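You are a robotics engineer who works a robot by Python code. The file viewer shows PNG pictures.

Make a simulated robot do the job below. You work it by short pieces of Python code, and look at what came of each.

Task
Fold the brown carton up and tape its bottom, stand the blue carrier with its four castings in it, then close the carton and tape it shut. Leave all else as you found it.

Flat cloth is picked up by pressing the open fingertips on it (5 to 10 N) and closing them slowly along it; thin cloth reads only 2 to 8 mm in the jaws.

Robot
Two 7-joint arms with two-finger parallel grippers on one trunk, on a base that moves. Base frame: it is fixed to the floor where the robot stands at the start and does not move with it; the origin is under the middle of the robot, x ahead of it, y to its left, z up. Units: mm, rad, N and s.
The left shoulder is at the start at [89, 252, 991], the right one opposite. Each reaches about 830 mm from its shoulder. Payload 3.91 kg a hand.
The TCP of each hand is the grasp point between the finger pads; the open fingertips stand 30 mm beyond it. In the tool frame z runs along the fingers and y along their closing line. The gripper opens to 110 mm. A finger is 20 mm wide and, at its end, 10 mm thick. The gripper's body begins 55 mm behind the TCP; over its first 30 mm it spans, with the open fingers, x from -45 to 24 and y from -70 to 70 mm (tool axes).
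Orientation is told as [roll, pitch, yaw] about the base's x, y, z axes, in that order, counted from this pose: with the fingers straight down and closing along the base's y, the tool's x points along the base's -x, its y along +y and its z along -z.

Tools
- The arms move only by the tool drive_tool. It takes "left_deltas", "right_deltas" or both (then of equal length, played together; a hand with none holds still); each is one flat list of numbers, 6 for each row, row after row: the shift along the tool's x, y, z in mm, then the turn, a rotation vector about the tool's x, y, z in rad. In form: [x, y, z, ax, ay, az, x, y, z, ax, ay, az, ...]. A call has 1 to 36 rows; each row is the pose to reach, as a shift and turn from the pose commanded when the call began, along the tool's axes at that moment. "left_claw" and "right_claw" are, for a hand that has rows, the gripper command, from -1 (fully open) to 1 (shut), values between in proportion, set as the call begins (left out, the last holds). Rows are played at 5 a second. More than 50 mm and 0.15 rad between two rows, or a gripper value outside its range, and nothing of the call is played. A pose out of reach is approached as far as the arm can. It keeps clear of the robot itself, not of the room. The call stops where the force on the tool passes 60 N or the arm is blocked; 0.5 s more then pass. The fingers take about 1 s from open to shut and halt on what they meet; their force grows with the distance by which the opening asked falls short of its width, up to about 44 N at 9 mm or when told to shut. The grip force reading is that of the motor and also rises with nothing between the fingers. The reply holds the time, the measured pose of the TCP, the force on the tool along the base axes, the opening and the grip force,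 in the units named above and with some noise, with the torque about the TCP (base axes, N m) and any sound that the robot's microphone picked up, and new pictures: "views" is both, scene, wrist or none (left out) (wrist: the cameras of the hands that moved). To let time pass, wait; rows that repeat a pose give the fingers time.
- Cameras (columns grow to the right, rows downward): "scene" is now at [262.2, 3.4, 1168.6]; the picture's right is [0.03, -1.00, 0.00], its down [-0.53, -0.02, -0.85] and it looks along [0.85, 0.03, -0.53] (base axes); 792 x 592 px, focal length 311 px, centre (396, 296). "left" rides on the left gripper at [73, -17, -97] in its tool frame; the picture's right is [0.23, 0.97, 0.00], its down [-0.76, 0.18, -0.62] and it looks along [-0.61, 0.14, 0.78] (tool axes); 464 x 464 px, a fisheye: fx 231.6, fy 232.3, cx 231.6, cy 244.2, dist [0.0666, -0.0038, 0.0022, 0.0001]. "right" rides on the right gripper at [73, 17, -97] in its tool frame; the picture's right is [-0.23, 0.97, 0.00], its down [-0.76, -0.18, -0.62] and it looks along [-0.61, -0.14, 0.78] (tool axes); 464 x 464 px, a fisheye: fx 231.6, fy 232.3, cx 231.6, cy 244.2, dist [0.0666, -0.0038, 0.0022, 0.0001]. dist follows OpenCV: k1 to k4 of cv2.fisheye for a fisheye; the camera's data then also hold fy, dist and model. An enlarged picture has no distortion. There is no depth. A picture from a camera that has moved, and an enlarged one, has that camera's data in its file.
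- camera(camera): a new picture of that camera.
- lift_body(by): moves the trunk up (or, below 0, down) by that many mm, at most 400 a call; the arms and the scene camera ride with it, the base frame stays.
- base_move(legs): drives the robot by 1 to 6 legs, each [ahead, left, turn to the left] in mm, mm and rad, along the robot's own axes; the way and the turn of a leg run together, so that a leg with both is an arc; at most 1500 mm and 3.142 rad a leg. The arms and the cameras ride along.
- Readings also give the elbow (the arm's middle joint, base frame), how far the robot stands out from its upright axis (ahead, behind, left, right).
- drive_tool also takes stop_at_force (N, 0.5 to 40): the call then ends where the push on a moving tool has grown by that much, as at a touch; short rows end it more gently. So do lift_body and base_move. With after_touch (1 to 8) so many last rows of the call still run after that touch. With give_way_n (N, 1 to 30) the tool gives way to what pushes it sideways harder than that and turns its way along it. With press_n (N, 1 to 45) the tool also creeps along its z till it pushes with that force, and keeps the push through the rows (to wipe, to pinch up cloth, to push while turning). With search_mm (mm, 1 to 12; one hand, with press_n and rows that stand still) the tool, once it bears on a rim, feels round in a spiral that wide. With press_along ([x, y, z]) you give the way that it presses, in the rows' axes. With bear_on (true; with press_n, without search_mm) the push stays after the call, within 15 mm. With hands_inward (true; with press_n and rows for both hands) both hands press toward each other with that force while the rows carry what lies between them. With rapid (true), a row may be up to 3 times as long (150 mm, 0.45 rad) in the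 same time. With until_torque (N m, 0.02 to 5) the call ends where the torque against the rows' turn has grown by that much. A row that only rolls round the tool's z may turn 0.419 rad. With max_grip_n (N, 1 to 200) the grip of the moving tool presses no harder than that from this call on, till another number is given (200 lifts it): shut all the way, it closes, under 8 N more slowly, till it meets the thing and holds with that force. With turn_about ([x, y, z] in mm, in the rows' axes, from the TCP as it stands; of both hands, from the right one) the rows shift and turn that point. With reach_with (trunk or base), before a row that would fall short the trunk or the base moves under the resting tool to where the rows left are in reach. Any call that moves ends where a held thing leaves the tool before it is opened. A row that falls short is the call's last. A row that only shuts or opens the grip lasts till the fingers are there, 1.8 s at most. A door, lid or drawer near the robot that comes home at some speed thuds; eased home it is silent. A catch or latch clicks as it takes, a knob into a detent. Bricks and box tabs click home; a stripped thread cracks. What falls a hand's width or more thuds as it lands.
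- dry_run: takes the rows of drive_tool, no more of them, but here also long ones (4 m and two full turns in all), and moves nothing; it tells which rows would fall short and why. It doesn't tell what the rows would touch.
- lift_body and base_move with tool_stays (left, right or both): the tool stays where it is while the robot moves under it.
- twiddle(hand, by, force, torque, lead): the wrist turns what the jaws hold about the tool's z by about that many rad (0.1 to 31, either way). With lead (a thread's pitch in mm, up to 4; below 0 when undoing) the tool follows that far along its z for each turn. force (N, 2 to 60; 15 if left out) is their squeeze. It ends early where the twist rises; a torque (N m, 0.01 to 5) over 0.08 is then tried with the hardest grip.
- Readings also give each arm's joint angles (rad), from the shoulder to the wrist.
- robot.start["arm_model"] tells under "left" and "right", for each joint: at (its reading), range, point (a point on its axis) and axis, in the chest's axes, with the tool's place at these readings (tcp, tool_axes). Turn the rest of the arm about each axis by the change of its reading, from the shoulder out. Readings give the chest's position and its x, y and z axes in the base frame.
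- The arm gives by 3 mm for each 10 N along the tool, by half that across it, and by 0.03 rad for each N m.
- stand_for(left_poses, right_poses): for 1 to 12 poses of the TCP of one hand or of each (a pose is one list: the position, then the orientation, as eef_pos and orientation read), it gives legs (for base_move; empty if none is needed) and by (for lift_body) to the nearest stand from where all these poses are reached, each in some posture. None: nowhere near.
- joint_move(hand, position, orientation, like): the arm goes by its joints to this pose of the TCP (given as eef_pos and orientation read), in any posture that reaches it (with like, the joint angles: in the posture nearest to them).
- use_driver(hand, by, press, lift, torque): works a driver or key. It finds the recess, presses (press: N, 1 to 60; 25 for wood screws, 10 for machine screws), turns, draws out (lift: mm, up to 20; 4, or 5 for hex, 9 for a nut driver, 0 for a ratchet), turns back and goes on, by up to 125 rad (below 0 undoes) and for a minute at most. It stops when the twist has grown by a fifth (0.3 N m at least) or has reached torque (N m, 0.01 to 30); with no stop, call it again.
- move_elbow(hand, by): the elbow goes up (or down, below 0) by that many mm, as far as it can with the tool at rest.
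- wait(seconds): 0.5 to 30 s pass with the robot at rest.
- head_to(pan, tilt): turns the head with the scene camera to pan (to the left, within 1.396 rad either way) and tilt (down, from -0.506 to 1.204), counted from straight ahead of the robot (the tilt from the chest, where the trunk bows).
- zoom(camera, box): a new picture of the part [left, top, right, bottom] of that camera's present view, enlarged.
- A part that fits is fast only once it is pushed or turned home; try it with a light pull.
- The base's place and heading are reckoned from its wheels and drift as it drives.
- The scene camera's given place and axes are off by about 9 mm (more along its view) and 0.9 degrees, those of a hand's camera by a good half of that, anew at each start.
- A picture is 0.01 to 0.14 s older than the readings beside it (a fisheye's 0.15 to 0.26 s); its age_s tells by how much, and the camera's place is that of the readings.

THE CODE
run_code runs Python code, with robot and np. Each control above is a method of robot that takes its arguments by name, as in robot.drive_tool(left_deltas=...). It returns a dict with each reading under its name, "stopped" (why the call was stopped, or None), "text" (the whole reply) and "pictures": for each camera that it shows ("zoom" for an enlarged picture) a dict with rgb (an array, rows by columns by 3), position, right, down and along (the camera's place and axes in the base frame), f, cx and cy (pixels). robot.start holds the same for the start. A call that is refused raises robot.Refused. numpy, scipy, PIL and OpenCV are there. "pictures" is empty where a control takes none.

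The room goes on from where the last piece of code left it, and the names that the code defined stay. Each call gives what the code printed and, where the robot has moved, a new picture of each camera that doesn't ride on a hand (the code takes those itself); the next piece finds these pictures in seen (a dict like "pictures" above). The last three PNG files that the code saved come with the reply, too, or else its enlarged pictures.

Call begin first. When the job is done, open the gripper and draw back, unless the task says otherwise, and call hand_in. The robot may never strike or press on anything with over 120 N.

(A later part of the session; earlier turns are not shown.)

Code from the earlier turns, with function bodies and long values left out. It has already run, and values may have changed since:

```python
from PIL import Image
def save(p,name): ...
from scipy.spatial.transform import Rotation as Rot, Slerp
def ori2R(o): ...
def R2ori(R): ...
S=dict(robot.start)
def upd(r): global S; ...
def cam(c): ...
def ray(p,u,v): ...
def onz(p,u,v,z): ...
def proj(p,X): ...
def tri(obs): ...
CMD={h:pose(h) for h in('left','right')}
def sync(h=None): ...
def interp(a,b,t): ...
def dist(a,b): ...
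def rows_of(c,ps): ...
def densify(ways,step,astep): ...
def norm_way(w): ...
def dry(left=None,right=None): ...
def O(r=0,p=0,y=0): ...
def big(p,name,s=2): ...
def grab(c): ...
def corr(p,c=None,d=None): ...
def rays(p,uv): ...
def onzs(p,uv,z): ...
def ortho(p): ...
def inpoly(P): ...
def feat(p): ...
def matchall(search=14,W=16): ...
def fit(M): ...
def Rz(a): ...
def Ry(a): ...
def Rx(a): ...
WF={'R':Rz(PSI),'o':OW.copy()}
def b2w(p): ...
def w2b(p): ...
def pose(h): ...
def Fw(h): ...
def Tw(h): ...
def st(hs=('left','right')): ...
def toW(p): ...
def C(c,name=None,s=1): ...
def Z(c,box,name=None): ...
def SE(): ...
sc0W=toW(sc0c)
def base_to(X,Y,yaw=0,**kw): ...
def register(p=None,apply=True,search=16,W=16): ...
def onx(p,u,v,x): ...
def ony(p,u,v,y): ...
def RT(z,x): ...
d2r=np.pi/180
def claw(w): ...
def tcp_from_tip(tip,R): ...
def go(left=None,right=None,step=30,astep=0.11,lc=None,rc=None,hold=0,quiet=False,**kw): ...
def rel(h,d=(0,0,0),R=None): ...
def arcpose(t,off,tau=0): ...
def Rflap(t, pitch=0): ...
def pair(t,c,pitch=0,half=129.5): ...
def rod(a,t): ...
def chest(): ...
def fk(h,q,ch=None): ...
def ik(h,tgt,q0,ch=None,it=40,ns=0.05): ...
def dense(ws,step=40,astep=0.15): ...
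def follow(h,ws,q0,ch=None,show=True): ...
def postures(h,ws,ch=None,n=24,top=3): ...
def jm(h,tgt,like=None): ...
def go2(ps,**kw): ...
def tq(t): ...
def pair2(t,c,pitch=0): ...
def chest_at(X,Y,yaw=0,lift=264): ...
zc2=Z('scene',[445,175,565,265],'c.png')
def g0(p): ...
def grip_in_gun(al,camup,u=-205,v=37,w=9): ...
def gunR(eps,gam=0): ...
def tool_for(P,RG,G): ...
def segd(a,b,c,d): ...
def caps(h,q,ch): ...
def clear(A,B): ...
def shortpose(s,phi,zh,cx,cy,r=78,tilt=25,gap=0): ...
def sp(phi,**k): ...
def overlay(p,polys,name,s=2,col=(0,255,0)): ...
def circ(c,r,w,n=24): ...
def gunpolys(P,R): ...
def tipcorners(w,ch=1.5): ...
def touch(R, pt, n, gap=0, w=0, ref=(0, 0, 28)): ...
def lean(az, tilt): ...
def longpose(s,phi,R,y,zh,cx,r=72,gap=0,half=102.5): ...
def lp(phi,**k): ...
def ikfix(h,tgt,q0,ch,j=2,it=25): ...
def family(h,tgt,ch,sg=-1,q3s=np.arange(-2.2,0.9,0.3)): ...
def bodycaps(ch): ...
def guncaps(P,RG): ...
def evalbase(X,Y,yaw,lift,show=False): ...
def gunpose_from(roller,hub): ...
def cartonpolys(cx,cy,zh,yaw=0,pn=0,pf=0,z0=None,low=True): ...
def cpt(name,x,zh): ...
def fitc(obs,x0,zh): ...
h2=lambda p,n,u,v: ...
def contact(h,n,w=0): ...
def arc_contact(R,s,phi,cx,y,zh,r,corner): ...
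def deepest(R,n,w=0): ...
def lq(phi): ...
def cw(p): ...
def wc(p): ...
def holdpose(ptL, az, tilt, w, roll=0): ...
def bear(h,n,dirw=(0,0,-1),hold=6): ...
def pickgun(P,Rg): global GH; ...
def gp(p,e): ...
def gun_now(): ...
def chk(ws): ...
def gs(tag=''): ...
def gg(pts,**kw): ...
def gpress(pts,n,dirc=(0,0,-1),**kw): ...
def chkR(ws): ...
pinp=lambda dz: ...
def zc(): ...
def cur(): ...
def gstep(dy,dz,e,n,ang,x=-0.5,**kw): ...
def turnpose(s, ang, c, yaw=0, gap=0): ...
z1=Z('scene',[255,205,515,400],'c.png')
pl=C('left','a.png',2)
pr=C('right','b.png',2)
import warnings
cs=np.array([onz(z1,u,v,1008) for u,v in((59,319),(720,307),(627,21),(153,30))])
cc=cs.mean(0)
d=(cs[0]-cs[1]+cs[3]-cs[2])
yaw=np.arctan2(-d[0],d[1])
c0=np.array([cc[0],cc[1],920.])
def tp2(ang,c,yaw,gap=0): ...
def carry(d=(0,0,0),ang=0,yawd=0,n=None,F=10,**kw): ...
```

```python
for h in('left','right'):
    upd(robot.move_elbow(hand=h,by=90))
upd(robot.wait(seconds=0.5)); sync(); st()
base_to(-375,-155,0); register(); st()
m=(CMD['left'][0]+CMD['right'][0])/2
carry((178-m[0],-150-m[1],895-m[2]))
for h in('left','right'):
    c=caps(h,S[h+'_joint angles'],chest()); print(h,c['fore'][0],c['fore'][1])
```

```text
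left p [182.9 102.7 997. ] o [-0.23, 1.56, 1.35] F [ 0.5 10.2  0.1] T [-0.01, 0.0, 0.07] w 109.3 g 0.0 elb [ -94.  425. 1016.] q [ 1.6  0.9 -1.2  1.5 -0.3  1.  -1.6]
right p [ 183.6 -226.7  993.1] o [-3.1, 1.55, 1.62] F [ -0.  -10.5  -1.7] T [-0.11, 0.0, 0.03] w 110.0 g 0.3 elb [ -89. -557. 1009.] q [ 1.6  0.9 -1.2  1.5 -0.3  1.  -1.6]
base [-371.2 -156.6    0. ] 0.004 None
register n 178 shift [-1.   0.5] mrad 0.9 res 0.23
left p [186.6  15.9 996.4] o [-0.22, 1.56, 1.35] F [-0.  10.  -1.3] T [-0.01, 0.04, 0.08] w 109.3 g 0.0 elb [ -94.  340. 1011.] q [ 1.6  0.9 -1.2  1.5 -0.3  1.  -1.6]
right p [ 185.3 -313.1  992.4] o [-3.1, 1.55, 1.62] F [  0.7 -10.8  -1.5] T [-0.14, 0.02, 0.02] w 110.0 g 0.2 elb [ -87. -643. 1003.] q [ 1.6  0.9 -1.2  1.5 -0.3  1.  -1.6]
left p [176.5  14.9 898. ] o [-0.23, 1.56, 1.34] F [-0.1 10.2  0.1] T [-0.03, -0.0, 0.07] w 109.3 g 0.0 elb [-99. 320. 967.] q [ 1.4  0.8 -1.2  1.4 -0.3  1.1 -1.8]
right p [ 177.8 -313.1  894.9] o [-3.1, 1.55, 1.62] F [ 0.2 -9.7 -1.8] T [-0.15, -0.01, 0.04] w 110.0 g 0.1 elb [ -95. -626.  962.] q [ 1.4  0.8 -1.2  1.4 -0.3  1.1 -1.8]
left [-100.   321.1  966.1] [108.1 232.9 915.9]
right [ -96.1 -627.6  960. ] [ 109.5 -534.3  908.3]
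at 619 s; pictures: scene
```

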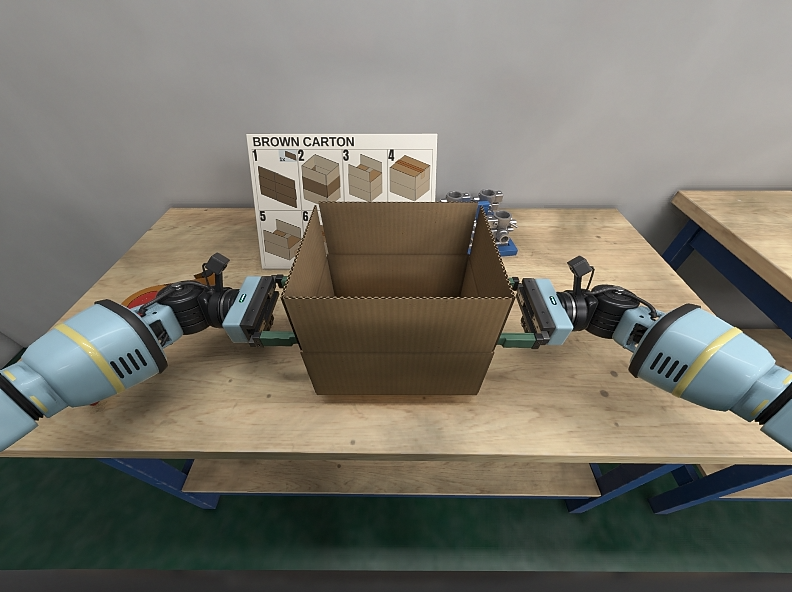

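```python
carry((0,0,-20),quiet=True)
for i in range(6):
    carry((0,0,-2),quiet=True); fz=Fw('left')[2]+Fw('right')[2]; print(pose('left')[0],pose('right')[0],round(fz,1))
    if fz>1.0: break
go(left=rel('left',[0,12,0]),right=rel('right',[0,-12,0]),step=2,hold=1)
go(left=[rel('left',[0,20,10]),rel('left',[0,40,200])],right=[rel('right',[0,-20,10]),rel('right',[0,-40,200])],step=15)
z1=Z('scene',[265,190,545,400],'a.png')
```

```text
[176.7  14.1 874.3] [ 176.6 -311.5  872. ] -0.6
[176.6  15.7 873.7] [ 177.6 -312.6  871.3] -0.4
[177.4  15.6 870.5] [ 176.4 -311.1  869.3] -0.4
[175.5  15.7 868.7] [ 176.7 -310.8  869.1] 2.9
  off left 5.6 0.009
  off right 3.5 0.003
left p [174.8  22.2 868.4] o [-0.24, 1.56, 1.32] F [-0.1 -0.1 -0.3] T [0.01, 0.01, 0.04] w 109.3 g 0.0 elb [-102.  316.  954.] q [ 1.4  0.8 -1.2  1.3 -0.3  1.1 -1.8]
right p [ 175.6 -320.3  866.9] o [-3.12, 1.55, 1.59] F [ 0.1 -0.5 -0.2] T [0.02, -0.0, 0.0] w 109.9 g 0.0 elb [ -99. -618.  947.] q [ 1.4  0.8 -1.2  1.3 -0.3  1.1 -1.8]
left p [ 174.7   61.9 1068.5] o [-0.23, 1.56, 1.33] F [-0.3  0.3 -0.1] T [-0.01, -0.01, 0.01] w 109.3 g 0.1 elb [-109.  362. 1042.] q [ 1.7  1.  -1.1  1.5 -0.3  1.1 -1.4]
right p [ 177.4 -360.9 1068.1] o [-3.13, 1.55, 1.59] F [-0.3 -0.1  0. ] T [0.02, 0.01, 0.0] w 109.9 g 0.1 elb [-106. -668. 1037.] q [ 1.7  1.  -1.1  1.5 -0.3  1.1 -1.5]
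at 631 s; pictures: scene, a.png
```

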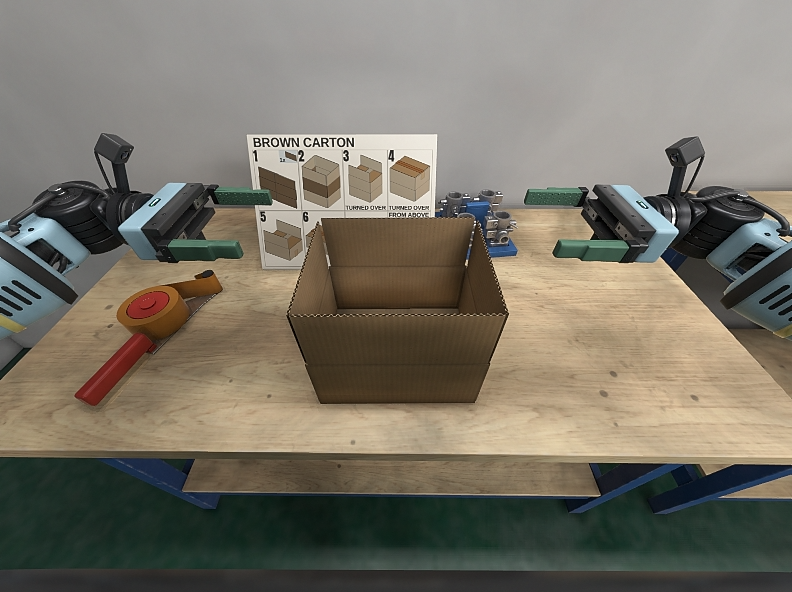

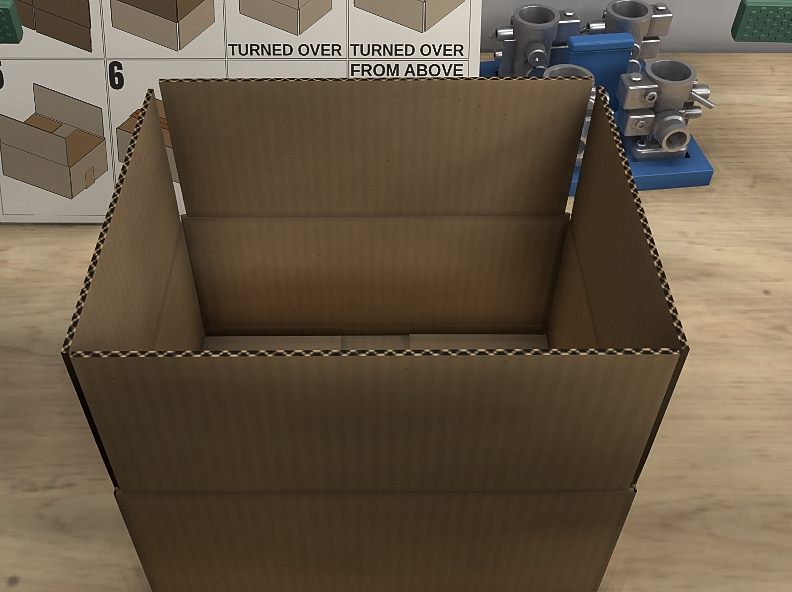

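```python
cs=np.array([onz(z1,u,v,z) for u,v,z in((115,489,904),(636,489,904),(570,214,904),(181,215,904))]); print(cs,cs.mean(0))
go(left=([60,200,1200],lean(-70,50)),right=([100,-480,1180],lean(70,40)))
def sf(left=None,right=None):
    a={}
    for h,w in(('left',left),('right',right)):
        if w: a[h+'_poses']=[[float(x) for x in list(w2b(p))+list(R2ori(WF['R']@R))] for p,R in w]
    r=robot.stand_for(**a); print(r['text']); return r
Rc=RT([0,0,-1],[np.sin(7*d2r),-np.cos(7*d2r),0])
r=sf(right=[([555,-355,870],Rc),([555,-355,1000],Rc)])
for lift in (0,):
  for X,Y,yaw in((-300,-200,0),(-260,-200,0),(-300,-250,0.5),(-300,-300,0.8),(-280,-350,1.0)):
    ch=chest_at(X,Y,yaw,lift); print(X,Y,yaw,[len(family('right',([555,-355,z],Rc),ch,sg=sg)) for z in(870,1000) for sg in(-1,1)])
```

```text
[[  65.9  -18.3  904. ]
 [  67.1 -280.   904. ]
 [ 279.2 -279.   904. ]
 [ 277.6  -18.1  904. ]] [ 172.5 -148.9  904. ]
left p [  61.2  199.4 1200.2] o [0.01, 0.87, 1.93] F [ 0.1  0.1 -0.2] T [-0.01, 0.01, 0.04] w 109.3 g 0.1 elb [-220.  416. 1135.] q [ 2.2  1.4 -1.   1.8 -0.8  1.5 -0.6]
right p [ 101.4 -479.3 1181.8] o [0.0, 0.7, -1.92] F [0.3 1.2 0.2] T [0.01, -0.0, -0.04] w 109.9 g 0.0 elb [-171. -708. 1151.] q [ 2.3  1.2 -1.2  1.7 -1.   1.6 -0.5]
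legs: [[225.0, 0.0, 0.0], [0.0, 0.0, 0.524]]
by: 0.0
-300 -200 0 [0, 0, 0, 0]
-260 -200 0 [0, 0, 0, 0]
-300 -250 0.5 [0, 0, 0, 0]
-300 -300 0.8 [6, 6, 0, 0]
-280 -350 1.0 [6, 6, 0, 0]
at 634 s; pictures: scene
```

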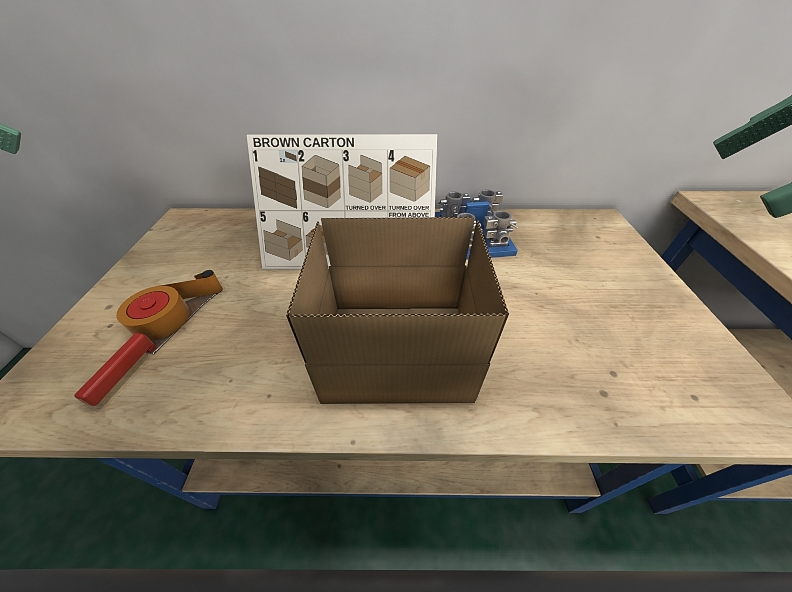

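```python
sc=C('scene')
print('legs',onz(sc,214,508,0),onz(sc,196,513,0),onz(sc,571,508,0),onz(sc,586,513,0))
print('shelf',tri([(sc,183,491),(sc0W,245,590)]) )
t=(np.array([-60,-520,1150.]),RT([-0.35,0.3,-1],[-1,0,0]))
dry(right=t); go(right=t)
pr=C('right','a.png',2)
```

```text
legs [ 47.6 489.5  -0. ] [ 32.8 545.6   0. ] [  55.5 -749.2    0. ] [  41.4 -795.1    0. ]
shelf (array([ 56.8, 447.3, 315.5]), [26.2, 26.2])
right hand would fall short: row 1 (row 1: joint 1, 6 at its end (1 is at the shoulder); short by 9.0 mm and 0.087 rad; another posture of the arm reaches the last pose; with reach_with the robot looks for a place from which the rows are in reach)
  >> ['right hand out of reach, approached as far as the arm can: row 18 (row 18: joint 1, 6 at its end (1 is at the shoulder); short by 9.0 mm and 0.087 rad)']
  off right 11.3 0.09
right p [ -49.1 -518.  1151.9] o [0.32, 0.34, 0.01] F [ 0.4 -0.1 -0.8] T [-0.04, 0.02, 0.0] w 109.9 g 0.1 elb [-223. -723. 1184.] q [ 3.   1.3 -1.9  1.9 -0.7  2.  -2.2]
at 638 s; pictures: scene, a.png
```

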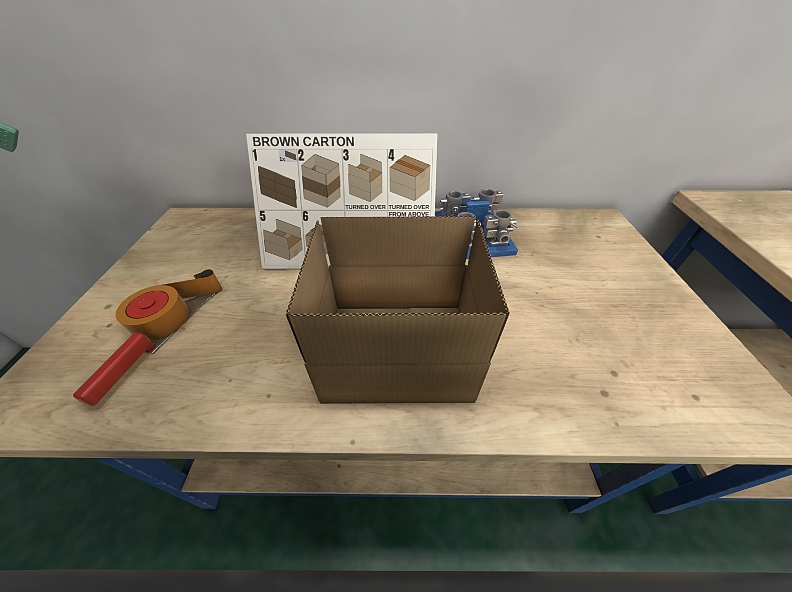

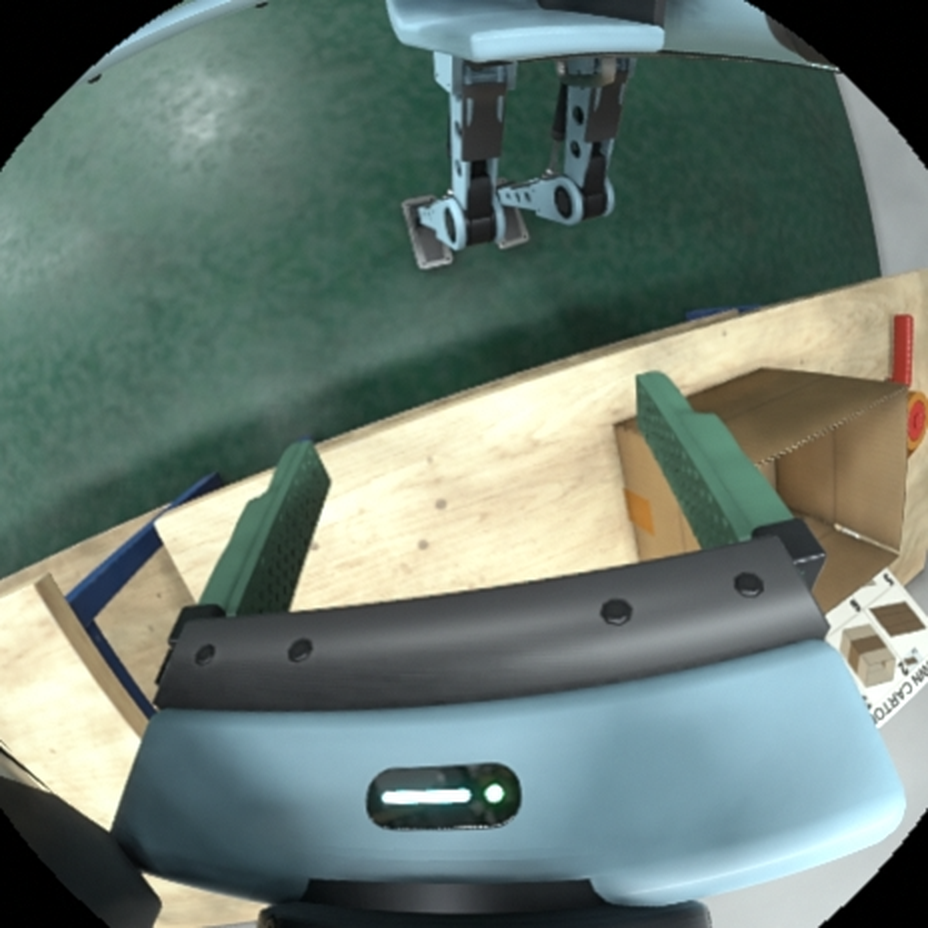

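```python
print(onz(pr,437/2,268/2,20),onz(pr,515/2,248/2,20), b2w(S['robot x, y, heading'][:2]+[0]))
t=(np.array([-100,-560,950.]),RT([-0.35,1,-0.1],[0,0,1]))
w=[([60,-540,1100],lean(70,40)),t]
dry(right=w); go(right=w)
pr2=C('right','a.png',2)
```

```text
[-263.1 -267.4   20. ] [-260.   -40.1   20. ] [-370.4 -156.8    0. ]
every row is in reach
right p [-100.3 -559.5  949.3] o [0.06, 1.48, -1.17] F [-0.4  0.4  0.5] T [0.02, -0.04, 0.02] w 109.9 g 0.0 elb [-324. -738. 1084.] q [ 2.2  1.7 -2.1  1.8 -0.3  1.7 -2. ]
at 644 s; pictures: scene, a.png
```

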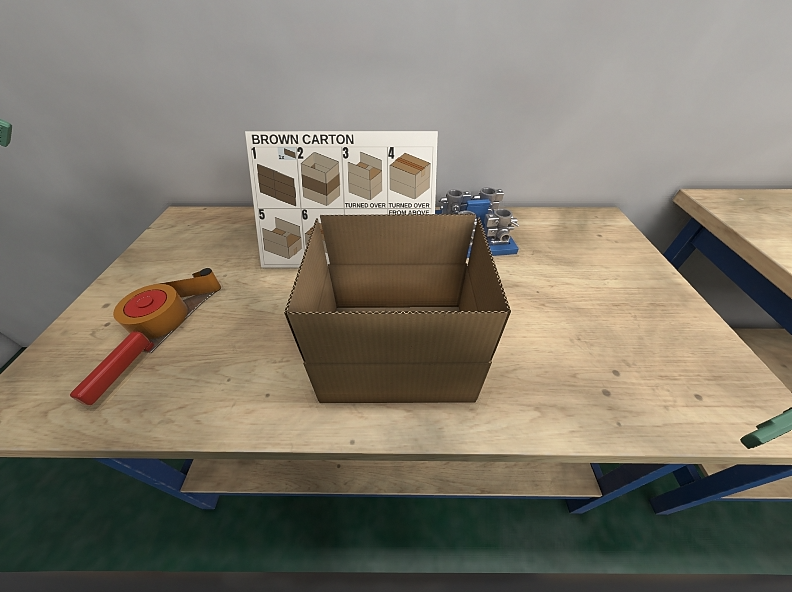

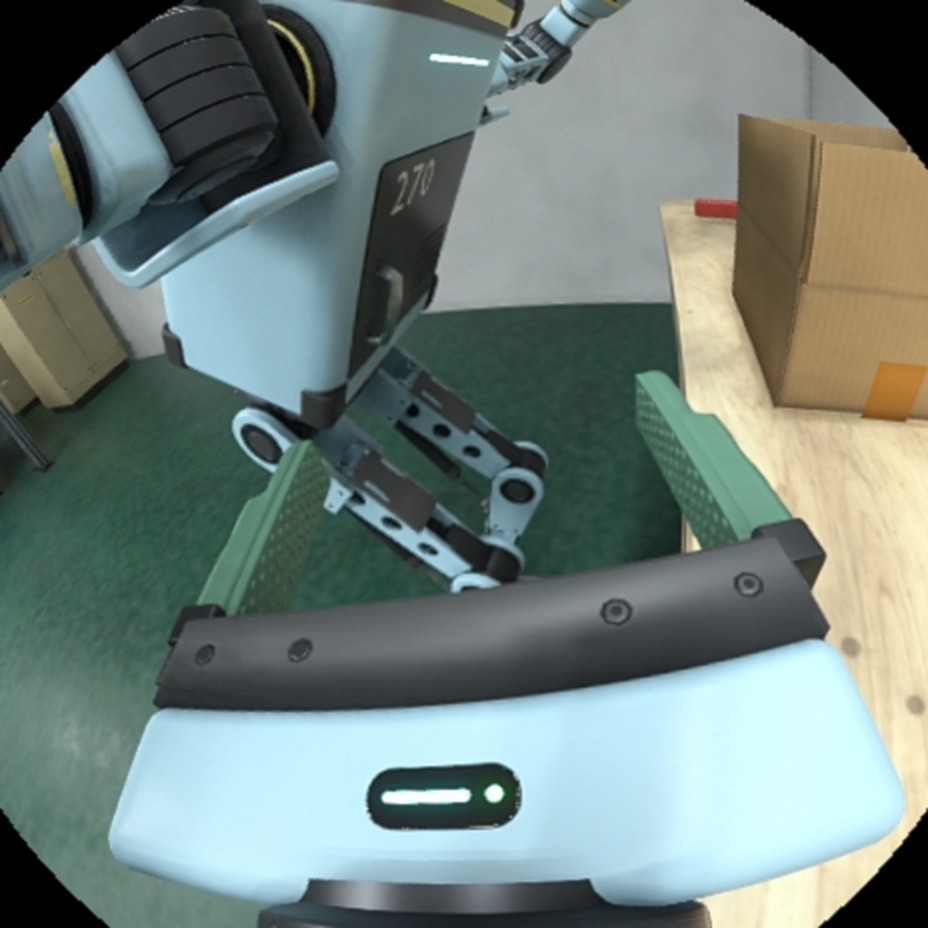

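```python
for n,(u,v,y) in dict(kneeL=(548,465,-45),kneeL2=(545,490,-80),kneeR=(524,560,-265),bellyR=(345,410,-275),bellyL=(437,290,-40),chestL=(518,15,-20)).items(): print(n,ony(pr2,u/2,v/2,y)-[-370.4,0,0])
print(chest()[0],S['trunk travel left (down, up)'])
for lift in (60,120):
  for X,Y,yaw in((-230,-250,0.3),(-230,-300,0.5),(-200,-300,0.4),(-230,-350,0.7),(-200,-350,0.6)):
    ch=chest_at(X,Y,yaw,lift); f=family('right',([555,-355,880],Rc),ch,sg=1)
    print(lift,X,Y,yaw,[len(family('right',([555,-355,z],Rc),ch,sg=sg)) for z in(870,960) for sg in(-1,1)], fk('right',f[len(f)//2][0],ch)[2][[1,3]].round().tolist() if f else '')
```

```text
kneeL [153.8 -45.  466.5]
kneeL2 [151.9 -80.  437.6]
kneeR [ 160.3 -265.   481.4]
bellyR [ -20.2 -275.   762.3]
bellyL [ 26.6 -40.  806.3]
chestL [ 206.6  -20.  1139.8]
[-320.  -154.9 1111.3] [-371.0, 143.0]
60 -230 -250 0.3 [0, 0, 0, 0] 
60 -230 -300 0.5 [7, 7, 5, 5] [[-40.0, -483.0, 1050.0], [292.0, -514.0, 1037.0]]
60 -200 -300 0.4 [7, 7, 5, 5] [[-29.0, -501.0, 1050.0], [303.0, -531.0, 1034.0]]
60 -230 -350 0.7 [6, 6, 4, 4] [[-7.0, -492.0, 1050.0], [321.0, -553.0, 1034.0]]
60 -200 -350 0.6 [6, 6, 4, 4] [[7.0, -514.0, 1050.0], [336.0, -573.0, 1062.0]]
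120 -230 -250 0.3 [0, 0, 0, 0] 
120 -230 -300 0.5 [11, 9, 7, 7] [[-50.0, -489.0, 1109.0], [279.0, -493.0, 1050.0]]
120 -200 -300 0.4 [11, 9, 7, 7] [[-39.0, -506.0, 1109.0], [288.0, -509.0, 1043.0]]
120 -230 -350 0.7 [8, 8, 6, 6] [[-16.0, -499.0, 1109.0], [309.0, -540.0, 1044.0]]
120 -200 -350 0.6 [8, 8, 5, 5] [[-2.0, -520.0, 1109.0], [322.0, -555.0, 1035.0]]
at 644 s; pictures: none, as the robot has not moved
```

```python
go(right=[([60,-540,1100],lean(70,40)),([130,-560,1130],O(0,-0.5,-0.3))])
base_to(-375,-300,0.4,); base_to(-205,-300,0.4)
upd(robot.head_to(pan=-0.45,tilt=0.6)); register(); st()
sc=C('scene'); uv=proj(sc,[555,-355,830])[0]; zc3=Z('scene',[uv[0]-80,uv[1]-60,uv[0]+80,uv[1]+60],'a.png')
```

```text
off right 3.3 0.006
right p [ 127.8 -557.6 1130.2] o [-0.0, -0.51, -0.3] F [-0.3  0.4 -1.5] T [0.0, -0.04, 0.01] w 109.9 g 0.0 elb [-176. -709. 1169.] q [ 2.5  1.2 -1.5  1.9 -1.7  1.7 -2.2]
base [-379.2 -297.2    0. ] 0.409 None
base [-203.7 -304.7    0. ] 0.409 None
register n 293 shift [0.7 1.7] mrad 5.2 res 0.32
left p [  53.6  193.5 1200.4] o [0.0, 0.87, 2.33] F [0.4 0.9 0.3] T [-0.03, -0.03, -0.01] w 109.3 g 0.1 elb [-287.  283. 1135.] q [ 2.3  1.4 -1.1  1.8 -0.8  1.5 -0.6]
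right p [ 411.4 -478.8 1129.8] o [0.0, -0.51, 0.1] F [ 0.2  0.7 -0.6] T [-0.0, -0.02, 0.01] w 109.9 g 0.1 elb [ 191. -737. 1167.] q [ 2.5  1.2 -1.5  1.9 -1.7  1.7 -2.2]
at 657 s; pictures: scene, a.png
```

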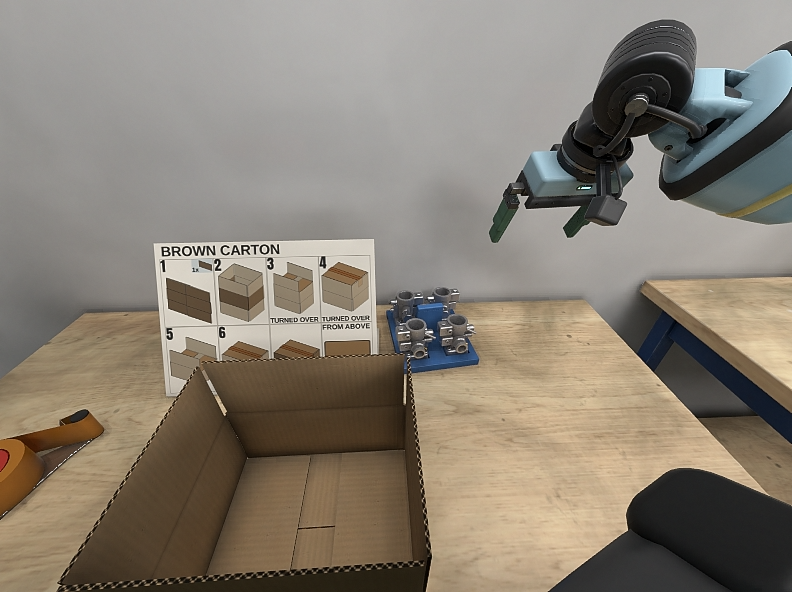

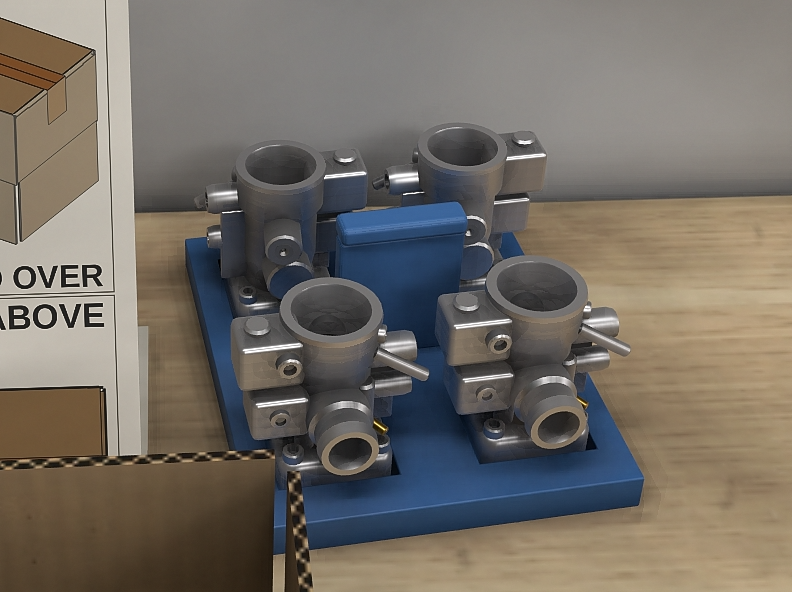

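```python
t=(np.array([560,-385,990.]),O(0,-0.35,0.13)); dry(right=t); go(right=t,step=15,hold=2)
pr=C('right'); uv=proj(pr,[555,-355,830])[0]; print(uv)
big(pr,'a.png',2); zr3=Z('right',[uv[0]-115,max(uv[1]-125,0),uv[0]+115,uv[1]+105]); big(zr3,'b.png',2)
```

```text
every row is in reach
right p [ 559.7 -384.6  990. ] o [0.0, -0.35, 0.13] F [ 1.1 -0.2 -0.4] T [0.01, -0.02, 0.01] w 109.9 g 0.0 elb [ 273. -607. 1135.] q [ 2.3  0.8 -1.6  1.2 -1.7  1.4 -2.4]
[249.4 101.8]
at 660 s; pictures: scene, a.png, b.png
```

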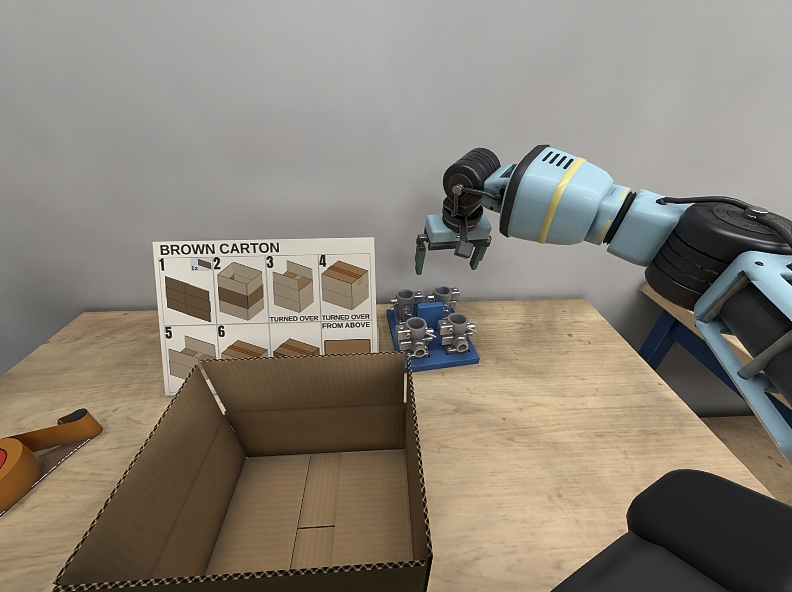

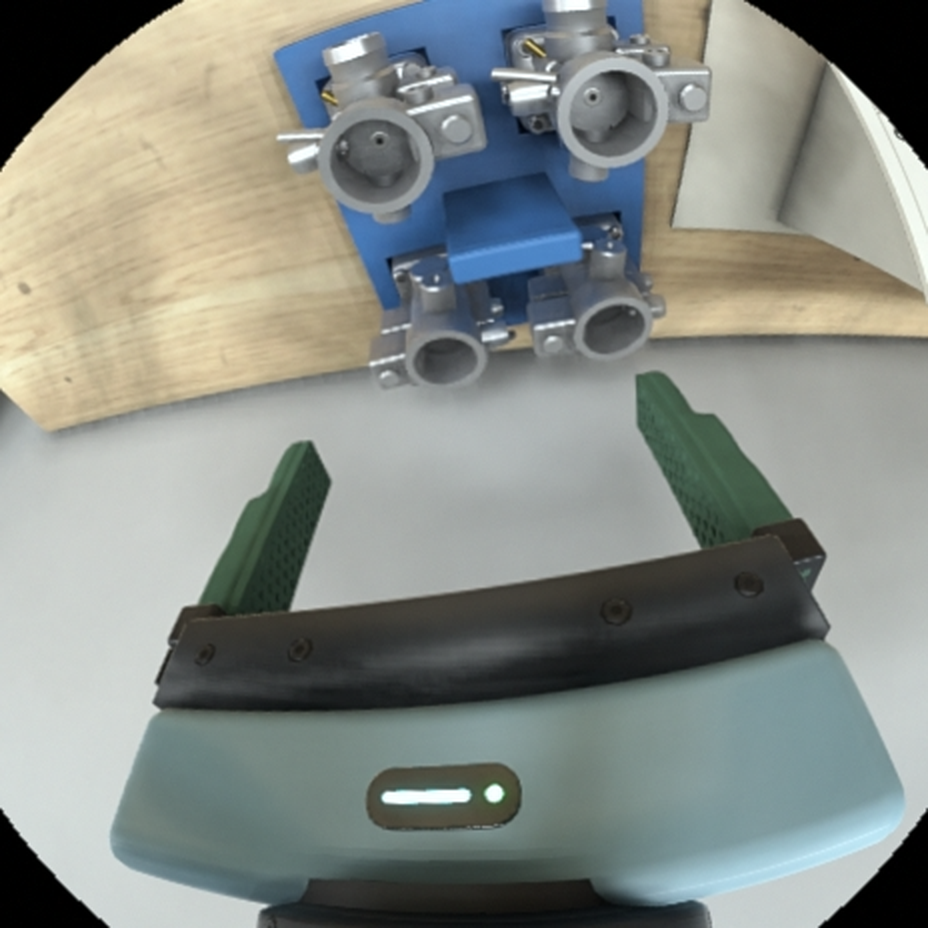

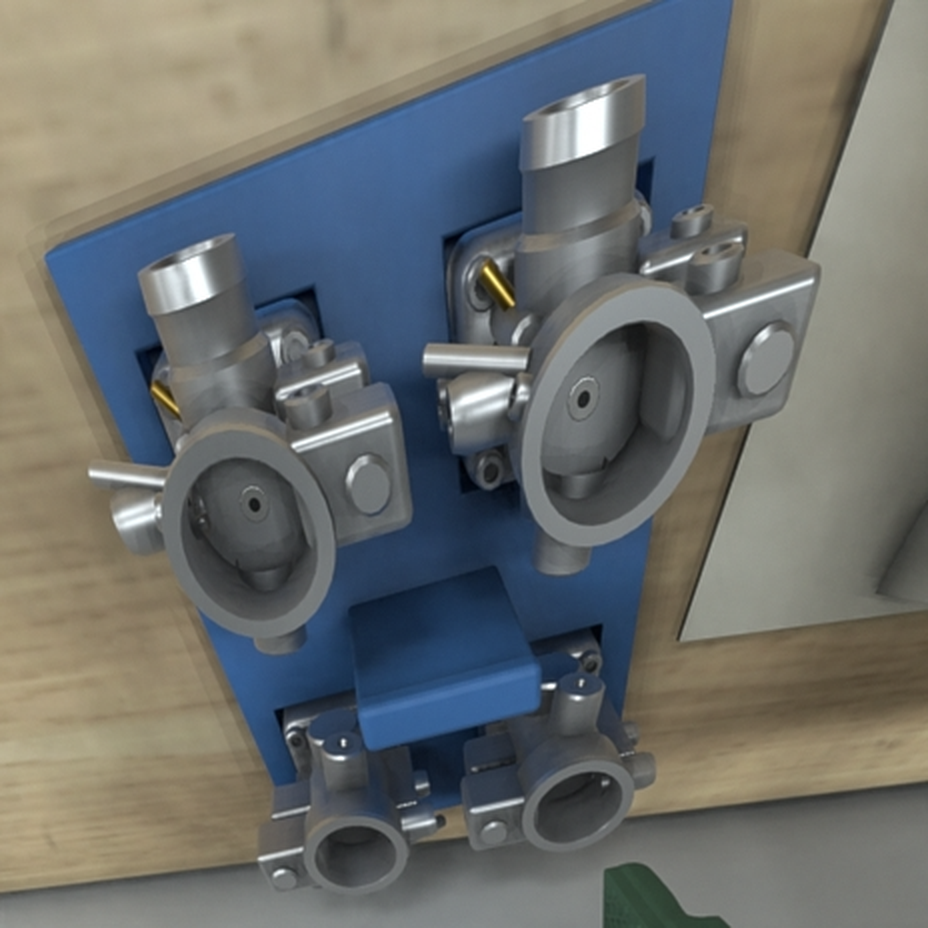

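```python
o2=lambda p,u,v:(p,u/2-.25,v/2-.25)
for n,a,b in (('handle near-left',(343,231),(540,668)),('handle near-right',(467,218),(358,710)),('handle far-left',(337,214),(541,708)),('handle far-right',(459,202),(368,749)),
   ('rim NL',(332,309),(617,412)),('rim NR',(537,286),(249,528)),('rim FL',(281,164),(579,806)),('rim FR',(461,146),(357,855)),('plate NR top',(643,476),(46,260))):
    print(n,tri([(zc3,*a),o2(zr3,*b)]))
for n,(u,v) in dict(NR=(643,476),FL=(186,239),FR=(517,228)).items(): print(n,onz(zc3,u,v,796))
print('NL',onz(zc2 if 'cam' in zc2 else zc2,222,482,796),'handle foot',onz(*o2(zr3,350,606),796),onz(*o2(zr3,494,566),796))
```

```text
handle near-left (array([ 550.1, -325.4,  875.9]), [0.3, 0.3])
handle near-right (array([ 555.6, -383.3,  876.9]), [0.0, 0.0])
handle far-left (array([ 562.4, -323.6,  876.9]), [0.6, 0.6])
handle far-right (array([ 570.4, -381.9,  875.6]), [0.4, 0.4])
rim NL (array([ 494.7, -315.6,  875.7]), [0.5, 0.5])
rim NR (array([ 505.8, -405.3,  876.2]), [0.1, 0.1])
rim FL (array([ 606.5, -301.1,  875.3]), [0.3, 0.3])
rim FR (array([ 618.9, -391.2,  874.4]), [0.2, 0.2])
plate NR top (array([ 468.2, -453.6,  796.5]), [0.1, 0.1])
NR [ 468.7 -453.9  796. ]
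FL [ 652.9 -254.3  796. ]
FR [ 654.  -434.2  796. ]
NL [ 444.7 -281.1  796. ] handle foot [ 560.3 -382.3  796. ] [ 553.3 -324.7  796. ]
at 660 s; pictures: none, as the robot has not moved
```

```python
CY0=7.8*d2r; Rc=O(0,0,CY0-np.pi/2); PC=np.array([559.,-353.7,868])
w=[(PC+[0,0,100],Rc),(PC+[0,0,45],Rc)]
dry(right=w+[(PC,Rc)]); go(right=w,rc=claw(38),step=12,astep=0.08,hold=2)
def boxpoly(c,R,hx,hy,z0,z1):
    P=[[sx*hx,sy*hy] for sx,sy in((1,1),(1,-1),(-1,-1),(-1,1),(1,1))]
    return [np.array([[x,y,z] for x,y in P],float)@R.T+[c[0],c[1],0] for z in(z0,z1)]
pr=C('right'); overlay(pr,boxpoly(PC,Rz(CY0),7,30,866,876)+boxpoly(PC,Rz(CY0),105,87,780,796),'a.png')
```

```text
every row is in reach
right p [ 558.4 -352.   912.9] o [0.0, -0.0, -1.44] F [1.4 0.4 0.6] T [0.0, 0.05, -0.03] w 38.1 g 0.1 elb [ 293. -508. 1097.] q [ 2.1  0.5 -1.6  0.7 -1.6  1.6 -1.1]
at 666 s; pictures: scene, a.png
```

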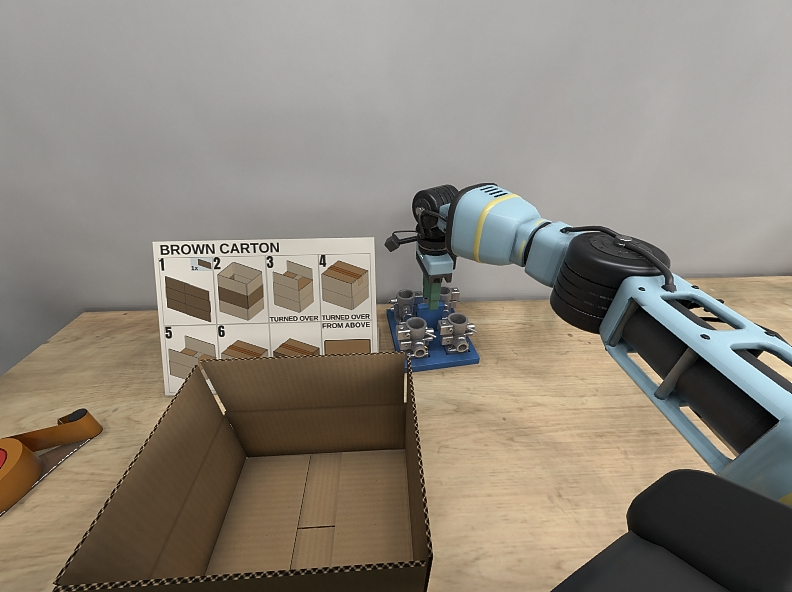

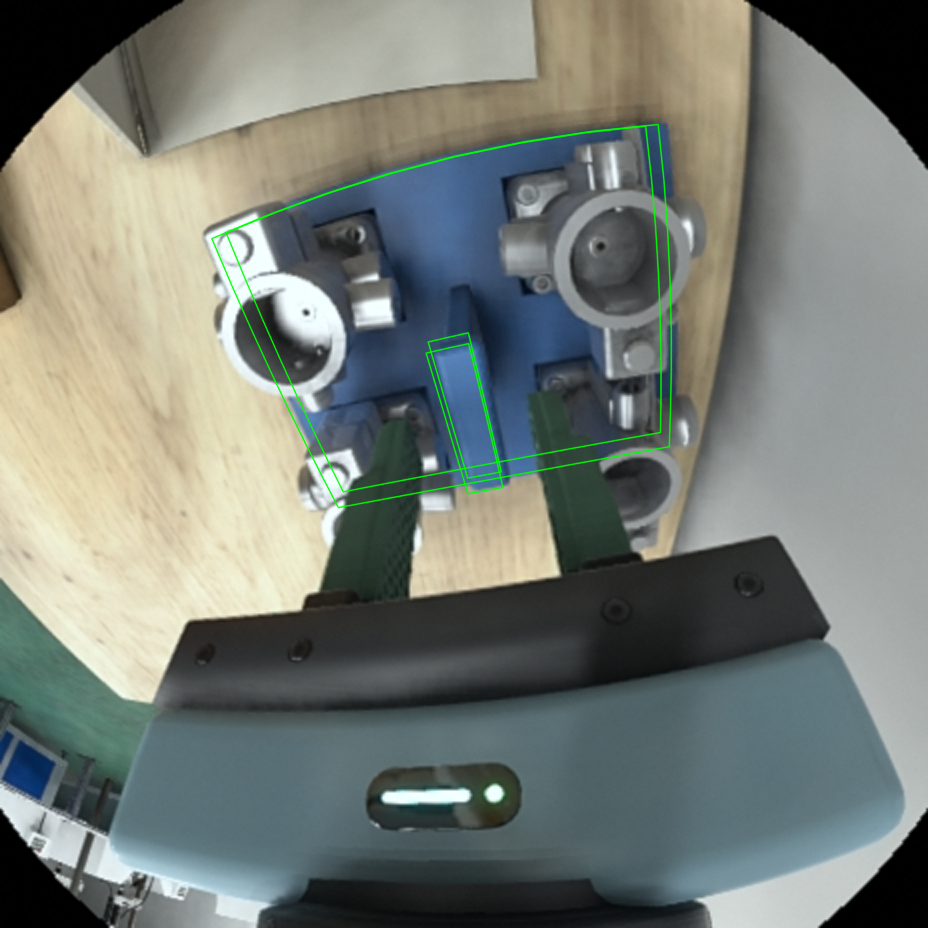

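```python
PC=np.array([561.,-353.3,864])
go(right=(PC+[0,0,40],Rc),step=5,quiet=True)
go(right=(PC,Rc),step=4,stop_at_force=6,hold=1)
go(right=rel('right'),rc=1,hold=8)
ims=[C('right')['rgb']]
for dz in (3,3,4,5,10):
    go(right=rel('right',[0,0,dz]),step=3,hold=2,quiet=True); print(pose('right')[0],Fw('right'),np.round(Tw('right'),2).tolist(),S['right_width']); ims.append(C('right')['rgb'])
Image.fromarray(np.vstack([np.hstack(ims[:3]),np.hstack(ims[3:])])).save('a.png')
```

```text
right p [ 561.6 -352.7  865.8] o [0.0, -0.0, -1.44] F [-0.5 -0.2 -0.7] T [0.02, 0.03, -0.05] w 38.1 g 0.2 elb [ 290. -502. 1077.] q [ 2.   0.5 -1.6  0.7 -1.6  1.5 -1.1]
right p [ 561.5 -352.7  865.8] o [0.0, -0.0, -1.44] F [-1.2  0.8  1.2] T [0.02, 0.01, -0.04] w 15.4 g 44.2 elb [ 287. -498. 1078.] q [ 2.   0.5 -1.6  0.7 -1.6  1.5 -1.1]
[ 561.5 -352.7  865.8] [-0.7  0.6 -5.5] [0.0, 0.0, 0.01] 15.4
[ 561.7 -353.1  866.9] [  0.6   1.1 -10.9] [0.01, 0.01, -0.02] 15.4
[ 561.  -353.4  876. ] [  0.2  -0.6 -10.5] [-0.01, 0.01, 0.0] 15.4
[ 561.  -352.6  878.8] [ -1.    0.7 -11.5] [0.03, 0.03, -0.03] 15.4
[ 560.6 -352.8  888.7] [ -0.   -0.2 -11.1] [0.04, -0.01, 0.0] 15.4
at 678 s; pictures: scene, a.png
```

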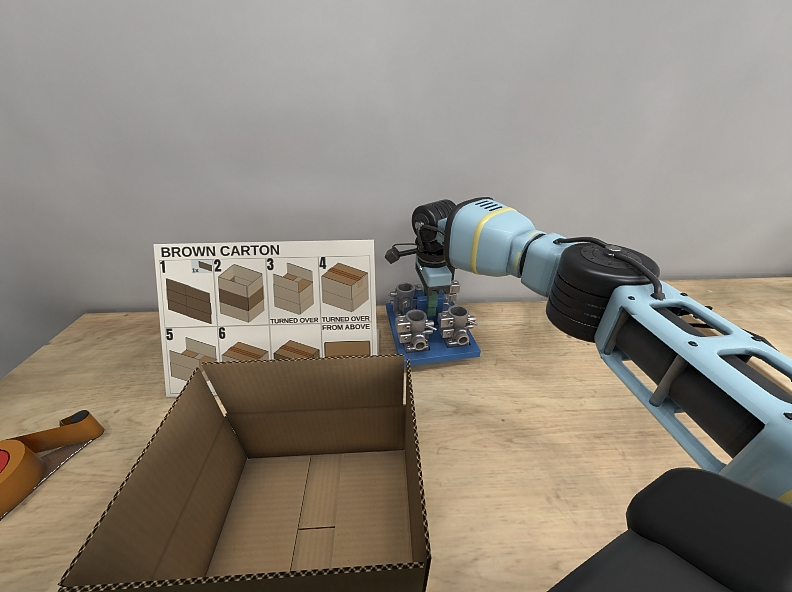

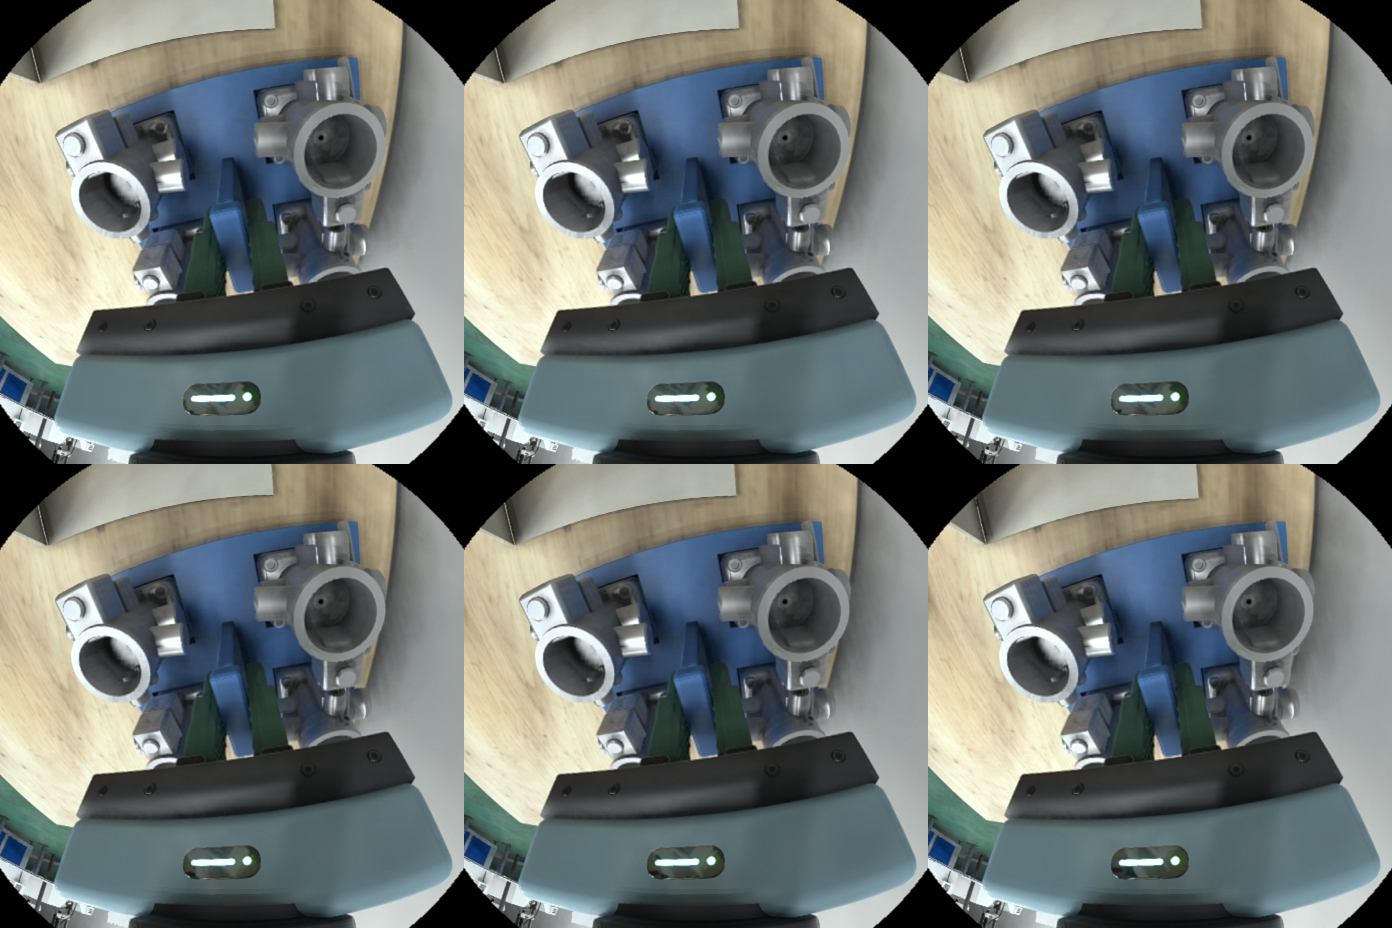

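```python
go(right=[([550,-385,900],Rc),([460,-490,910],Rc)],step=8)
base_to(-380,-300,0.4); st(['right'])
r=upd(robot.lift_body(by=135)); upd(robot.wait(seconds=0.5)); sync(); st(['right'])
Rp=O(0,0,-np.pi)
w=[([250,-480,1125],Rc),([250,-480,1125],O(0,0,-np.pi+0.4))]
dry(right=w); go(right=w,step=8,astep=0.04)
```

```text
right p [ 459.4 -488.5  911.3] o [0.0, -0.0, -1.44] F [  0.5   0.5 -10.7] T [0.05, -0.03, -0.01] w 15.4 g 43.7 elb [ 235. -696. 1098.] q [ 2.1  1.1 -1.5  1.5 -1.6  1.6 -0.9]
base [-379.2 -293.2    0. ] 0.404 None
right p [ 289.  -483.1  911.1] o [0.0, -0.0, -1.44] F [  0.3  -0.6 -10.8] T [-0.01, 0.01, 0.02] w 15.4 g 43.6 elb [  61. -694. 1099.] q [ 2.1  1.1 -1.5  1.5 -1.6  1.6 -0.9]
right p [ 287.7 -482.4 1045.7] o [0.0, -0.0, -1.44] F [  0.1   0.4 -10.8] T [0.0, 0.02, -0.02] w 15.4 g 44.2 elb [  35. -662. 1211.] q [ 1.5  0.9 -1.3  1.3 -1.7  1.7 -1. ]
every row is in reach
right p [ 252.9 -481.7 1124.1] o [-0.0, -0.0, -2.74] F [  0.3   0.4 -11. ] T [0.01, -0.03, 0.0] w 15.4 g 44.0 elb [  30. -680. 1231.] q [ 1.6  1.  -1.2  1.4 -1.7  1.9  0.4]
at 699 s; pictures: scene
```

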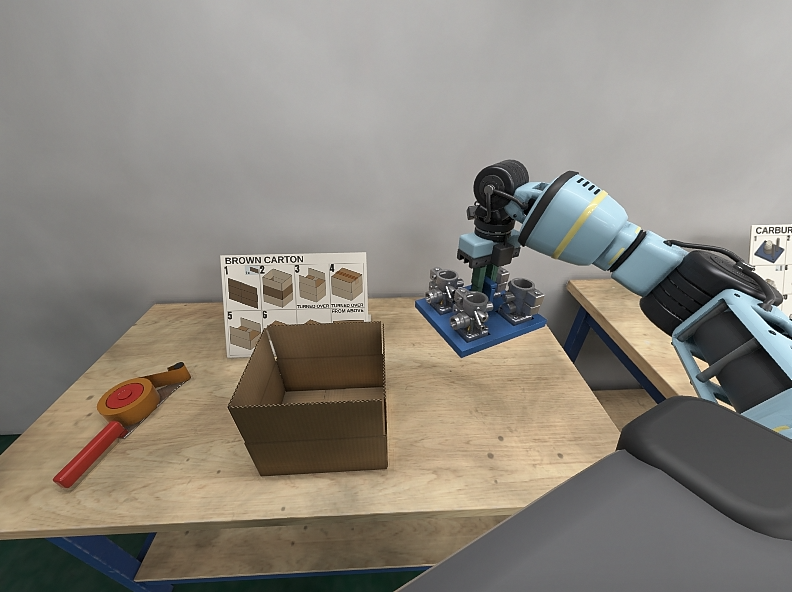

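```python
pp=dict(z1); pp.update(f=311.,cx=396.,cy=296.)
for u,v in((101,133),(122,136),(135,148)):
    print([ (onx(pp,u,v,x)-[174.7,61.9,1068.5]).round() for x in(140,180,210)])
for u,v in((697,138),(676,140),(664,152)):
    print([ (onx(pp,u,v,x)-[177.4,-360.9,1068.1]).round() for x in(140,180,210)])
```

```text
[array([-35.,  68., 116.]), array([  5., 104., 103.]), array([ 35., 131.,  93.])]
[array([-35.,  50., 113.]), array([  5.,  83., 100.]), array([ 35., 109.,  90.])]
[array([-35.,  44., 103.]), array([ 5., 77., 88.]), array([ 35., 102.,  77.])]
[array([-37., -69., 111.]), array([   3., -105.,   97.]), array([  33., -132.,   87.])]
[array([-37., -51., 109.]), array([  3., -84.,  95.]), array([  33., -109.,   85.])]
[array([-37., -46.,  98.]), array([  3., -79.,  83.]), array([  33., -104.,   71.])]
at 699 s; pictures: none, as the robot has not moved
```

```python
base_to(-380,-90,0.0); upd(robot.head_to(pan=-0.1,tilt=0.85)); register(); st()
z1=Z('scene',[280,215,500,380],'a.png')
```

```text
base [-377.1  -88.2    0. ] -0.001 None
register n 283 shift [0.2 3.3] mrad 3.7 res 0.36
left p [  60.3  257.1 1335.8] o [0.0, 0.87, 1.92] F [-0.1  0.3 -0.1] T [-0.0, -0.02, -0.01] w 109.3 g 0.1 elb [-208.  455. 1248.] q [ 1.6  1.2 -0.7  1.6 -1.   1.6 -0.6]
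right p [ 125.5 -514.7 1125.4] o [-0.0, -0.0, 3.13] F [  0.    1.1 -10.7] T [0.01, -0.02, 0.04] w 15.4 g 43.5 elb [-158. -607. 1230.] q [ 1.6  1.  -1.2  1.4 -1.7  1.9  0.4]
at 704 s; pictures: scene, a.png
```

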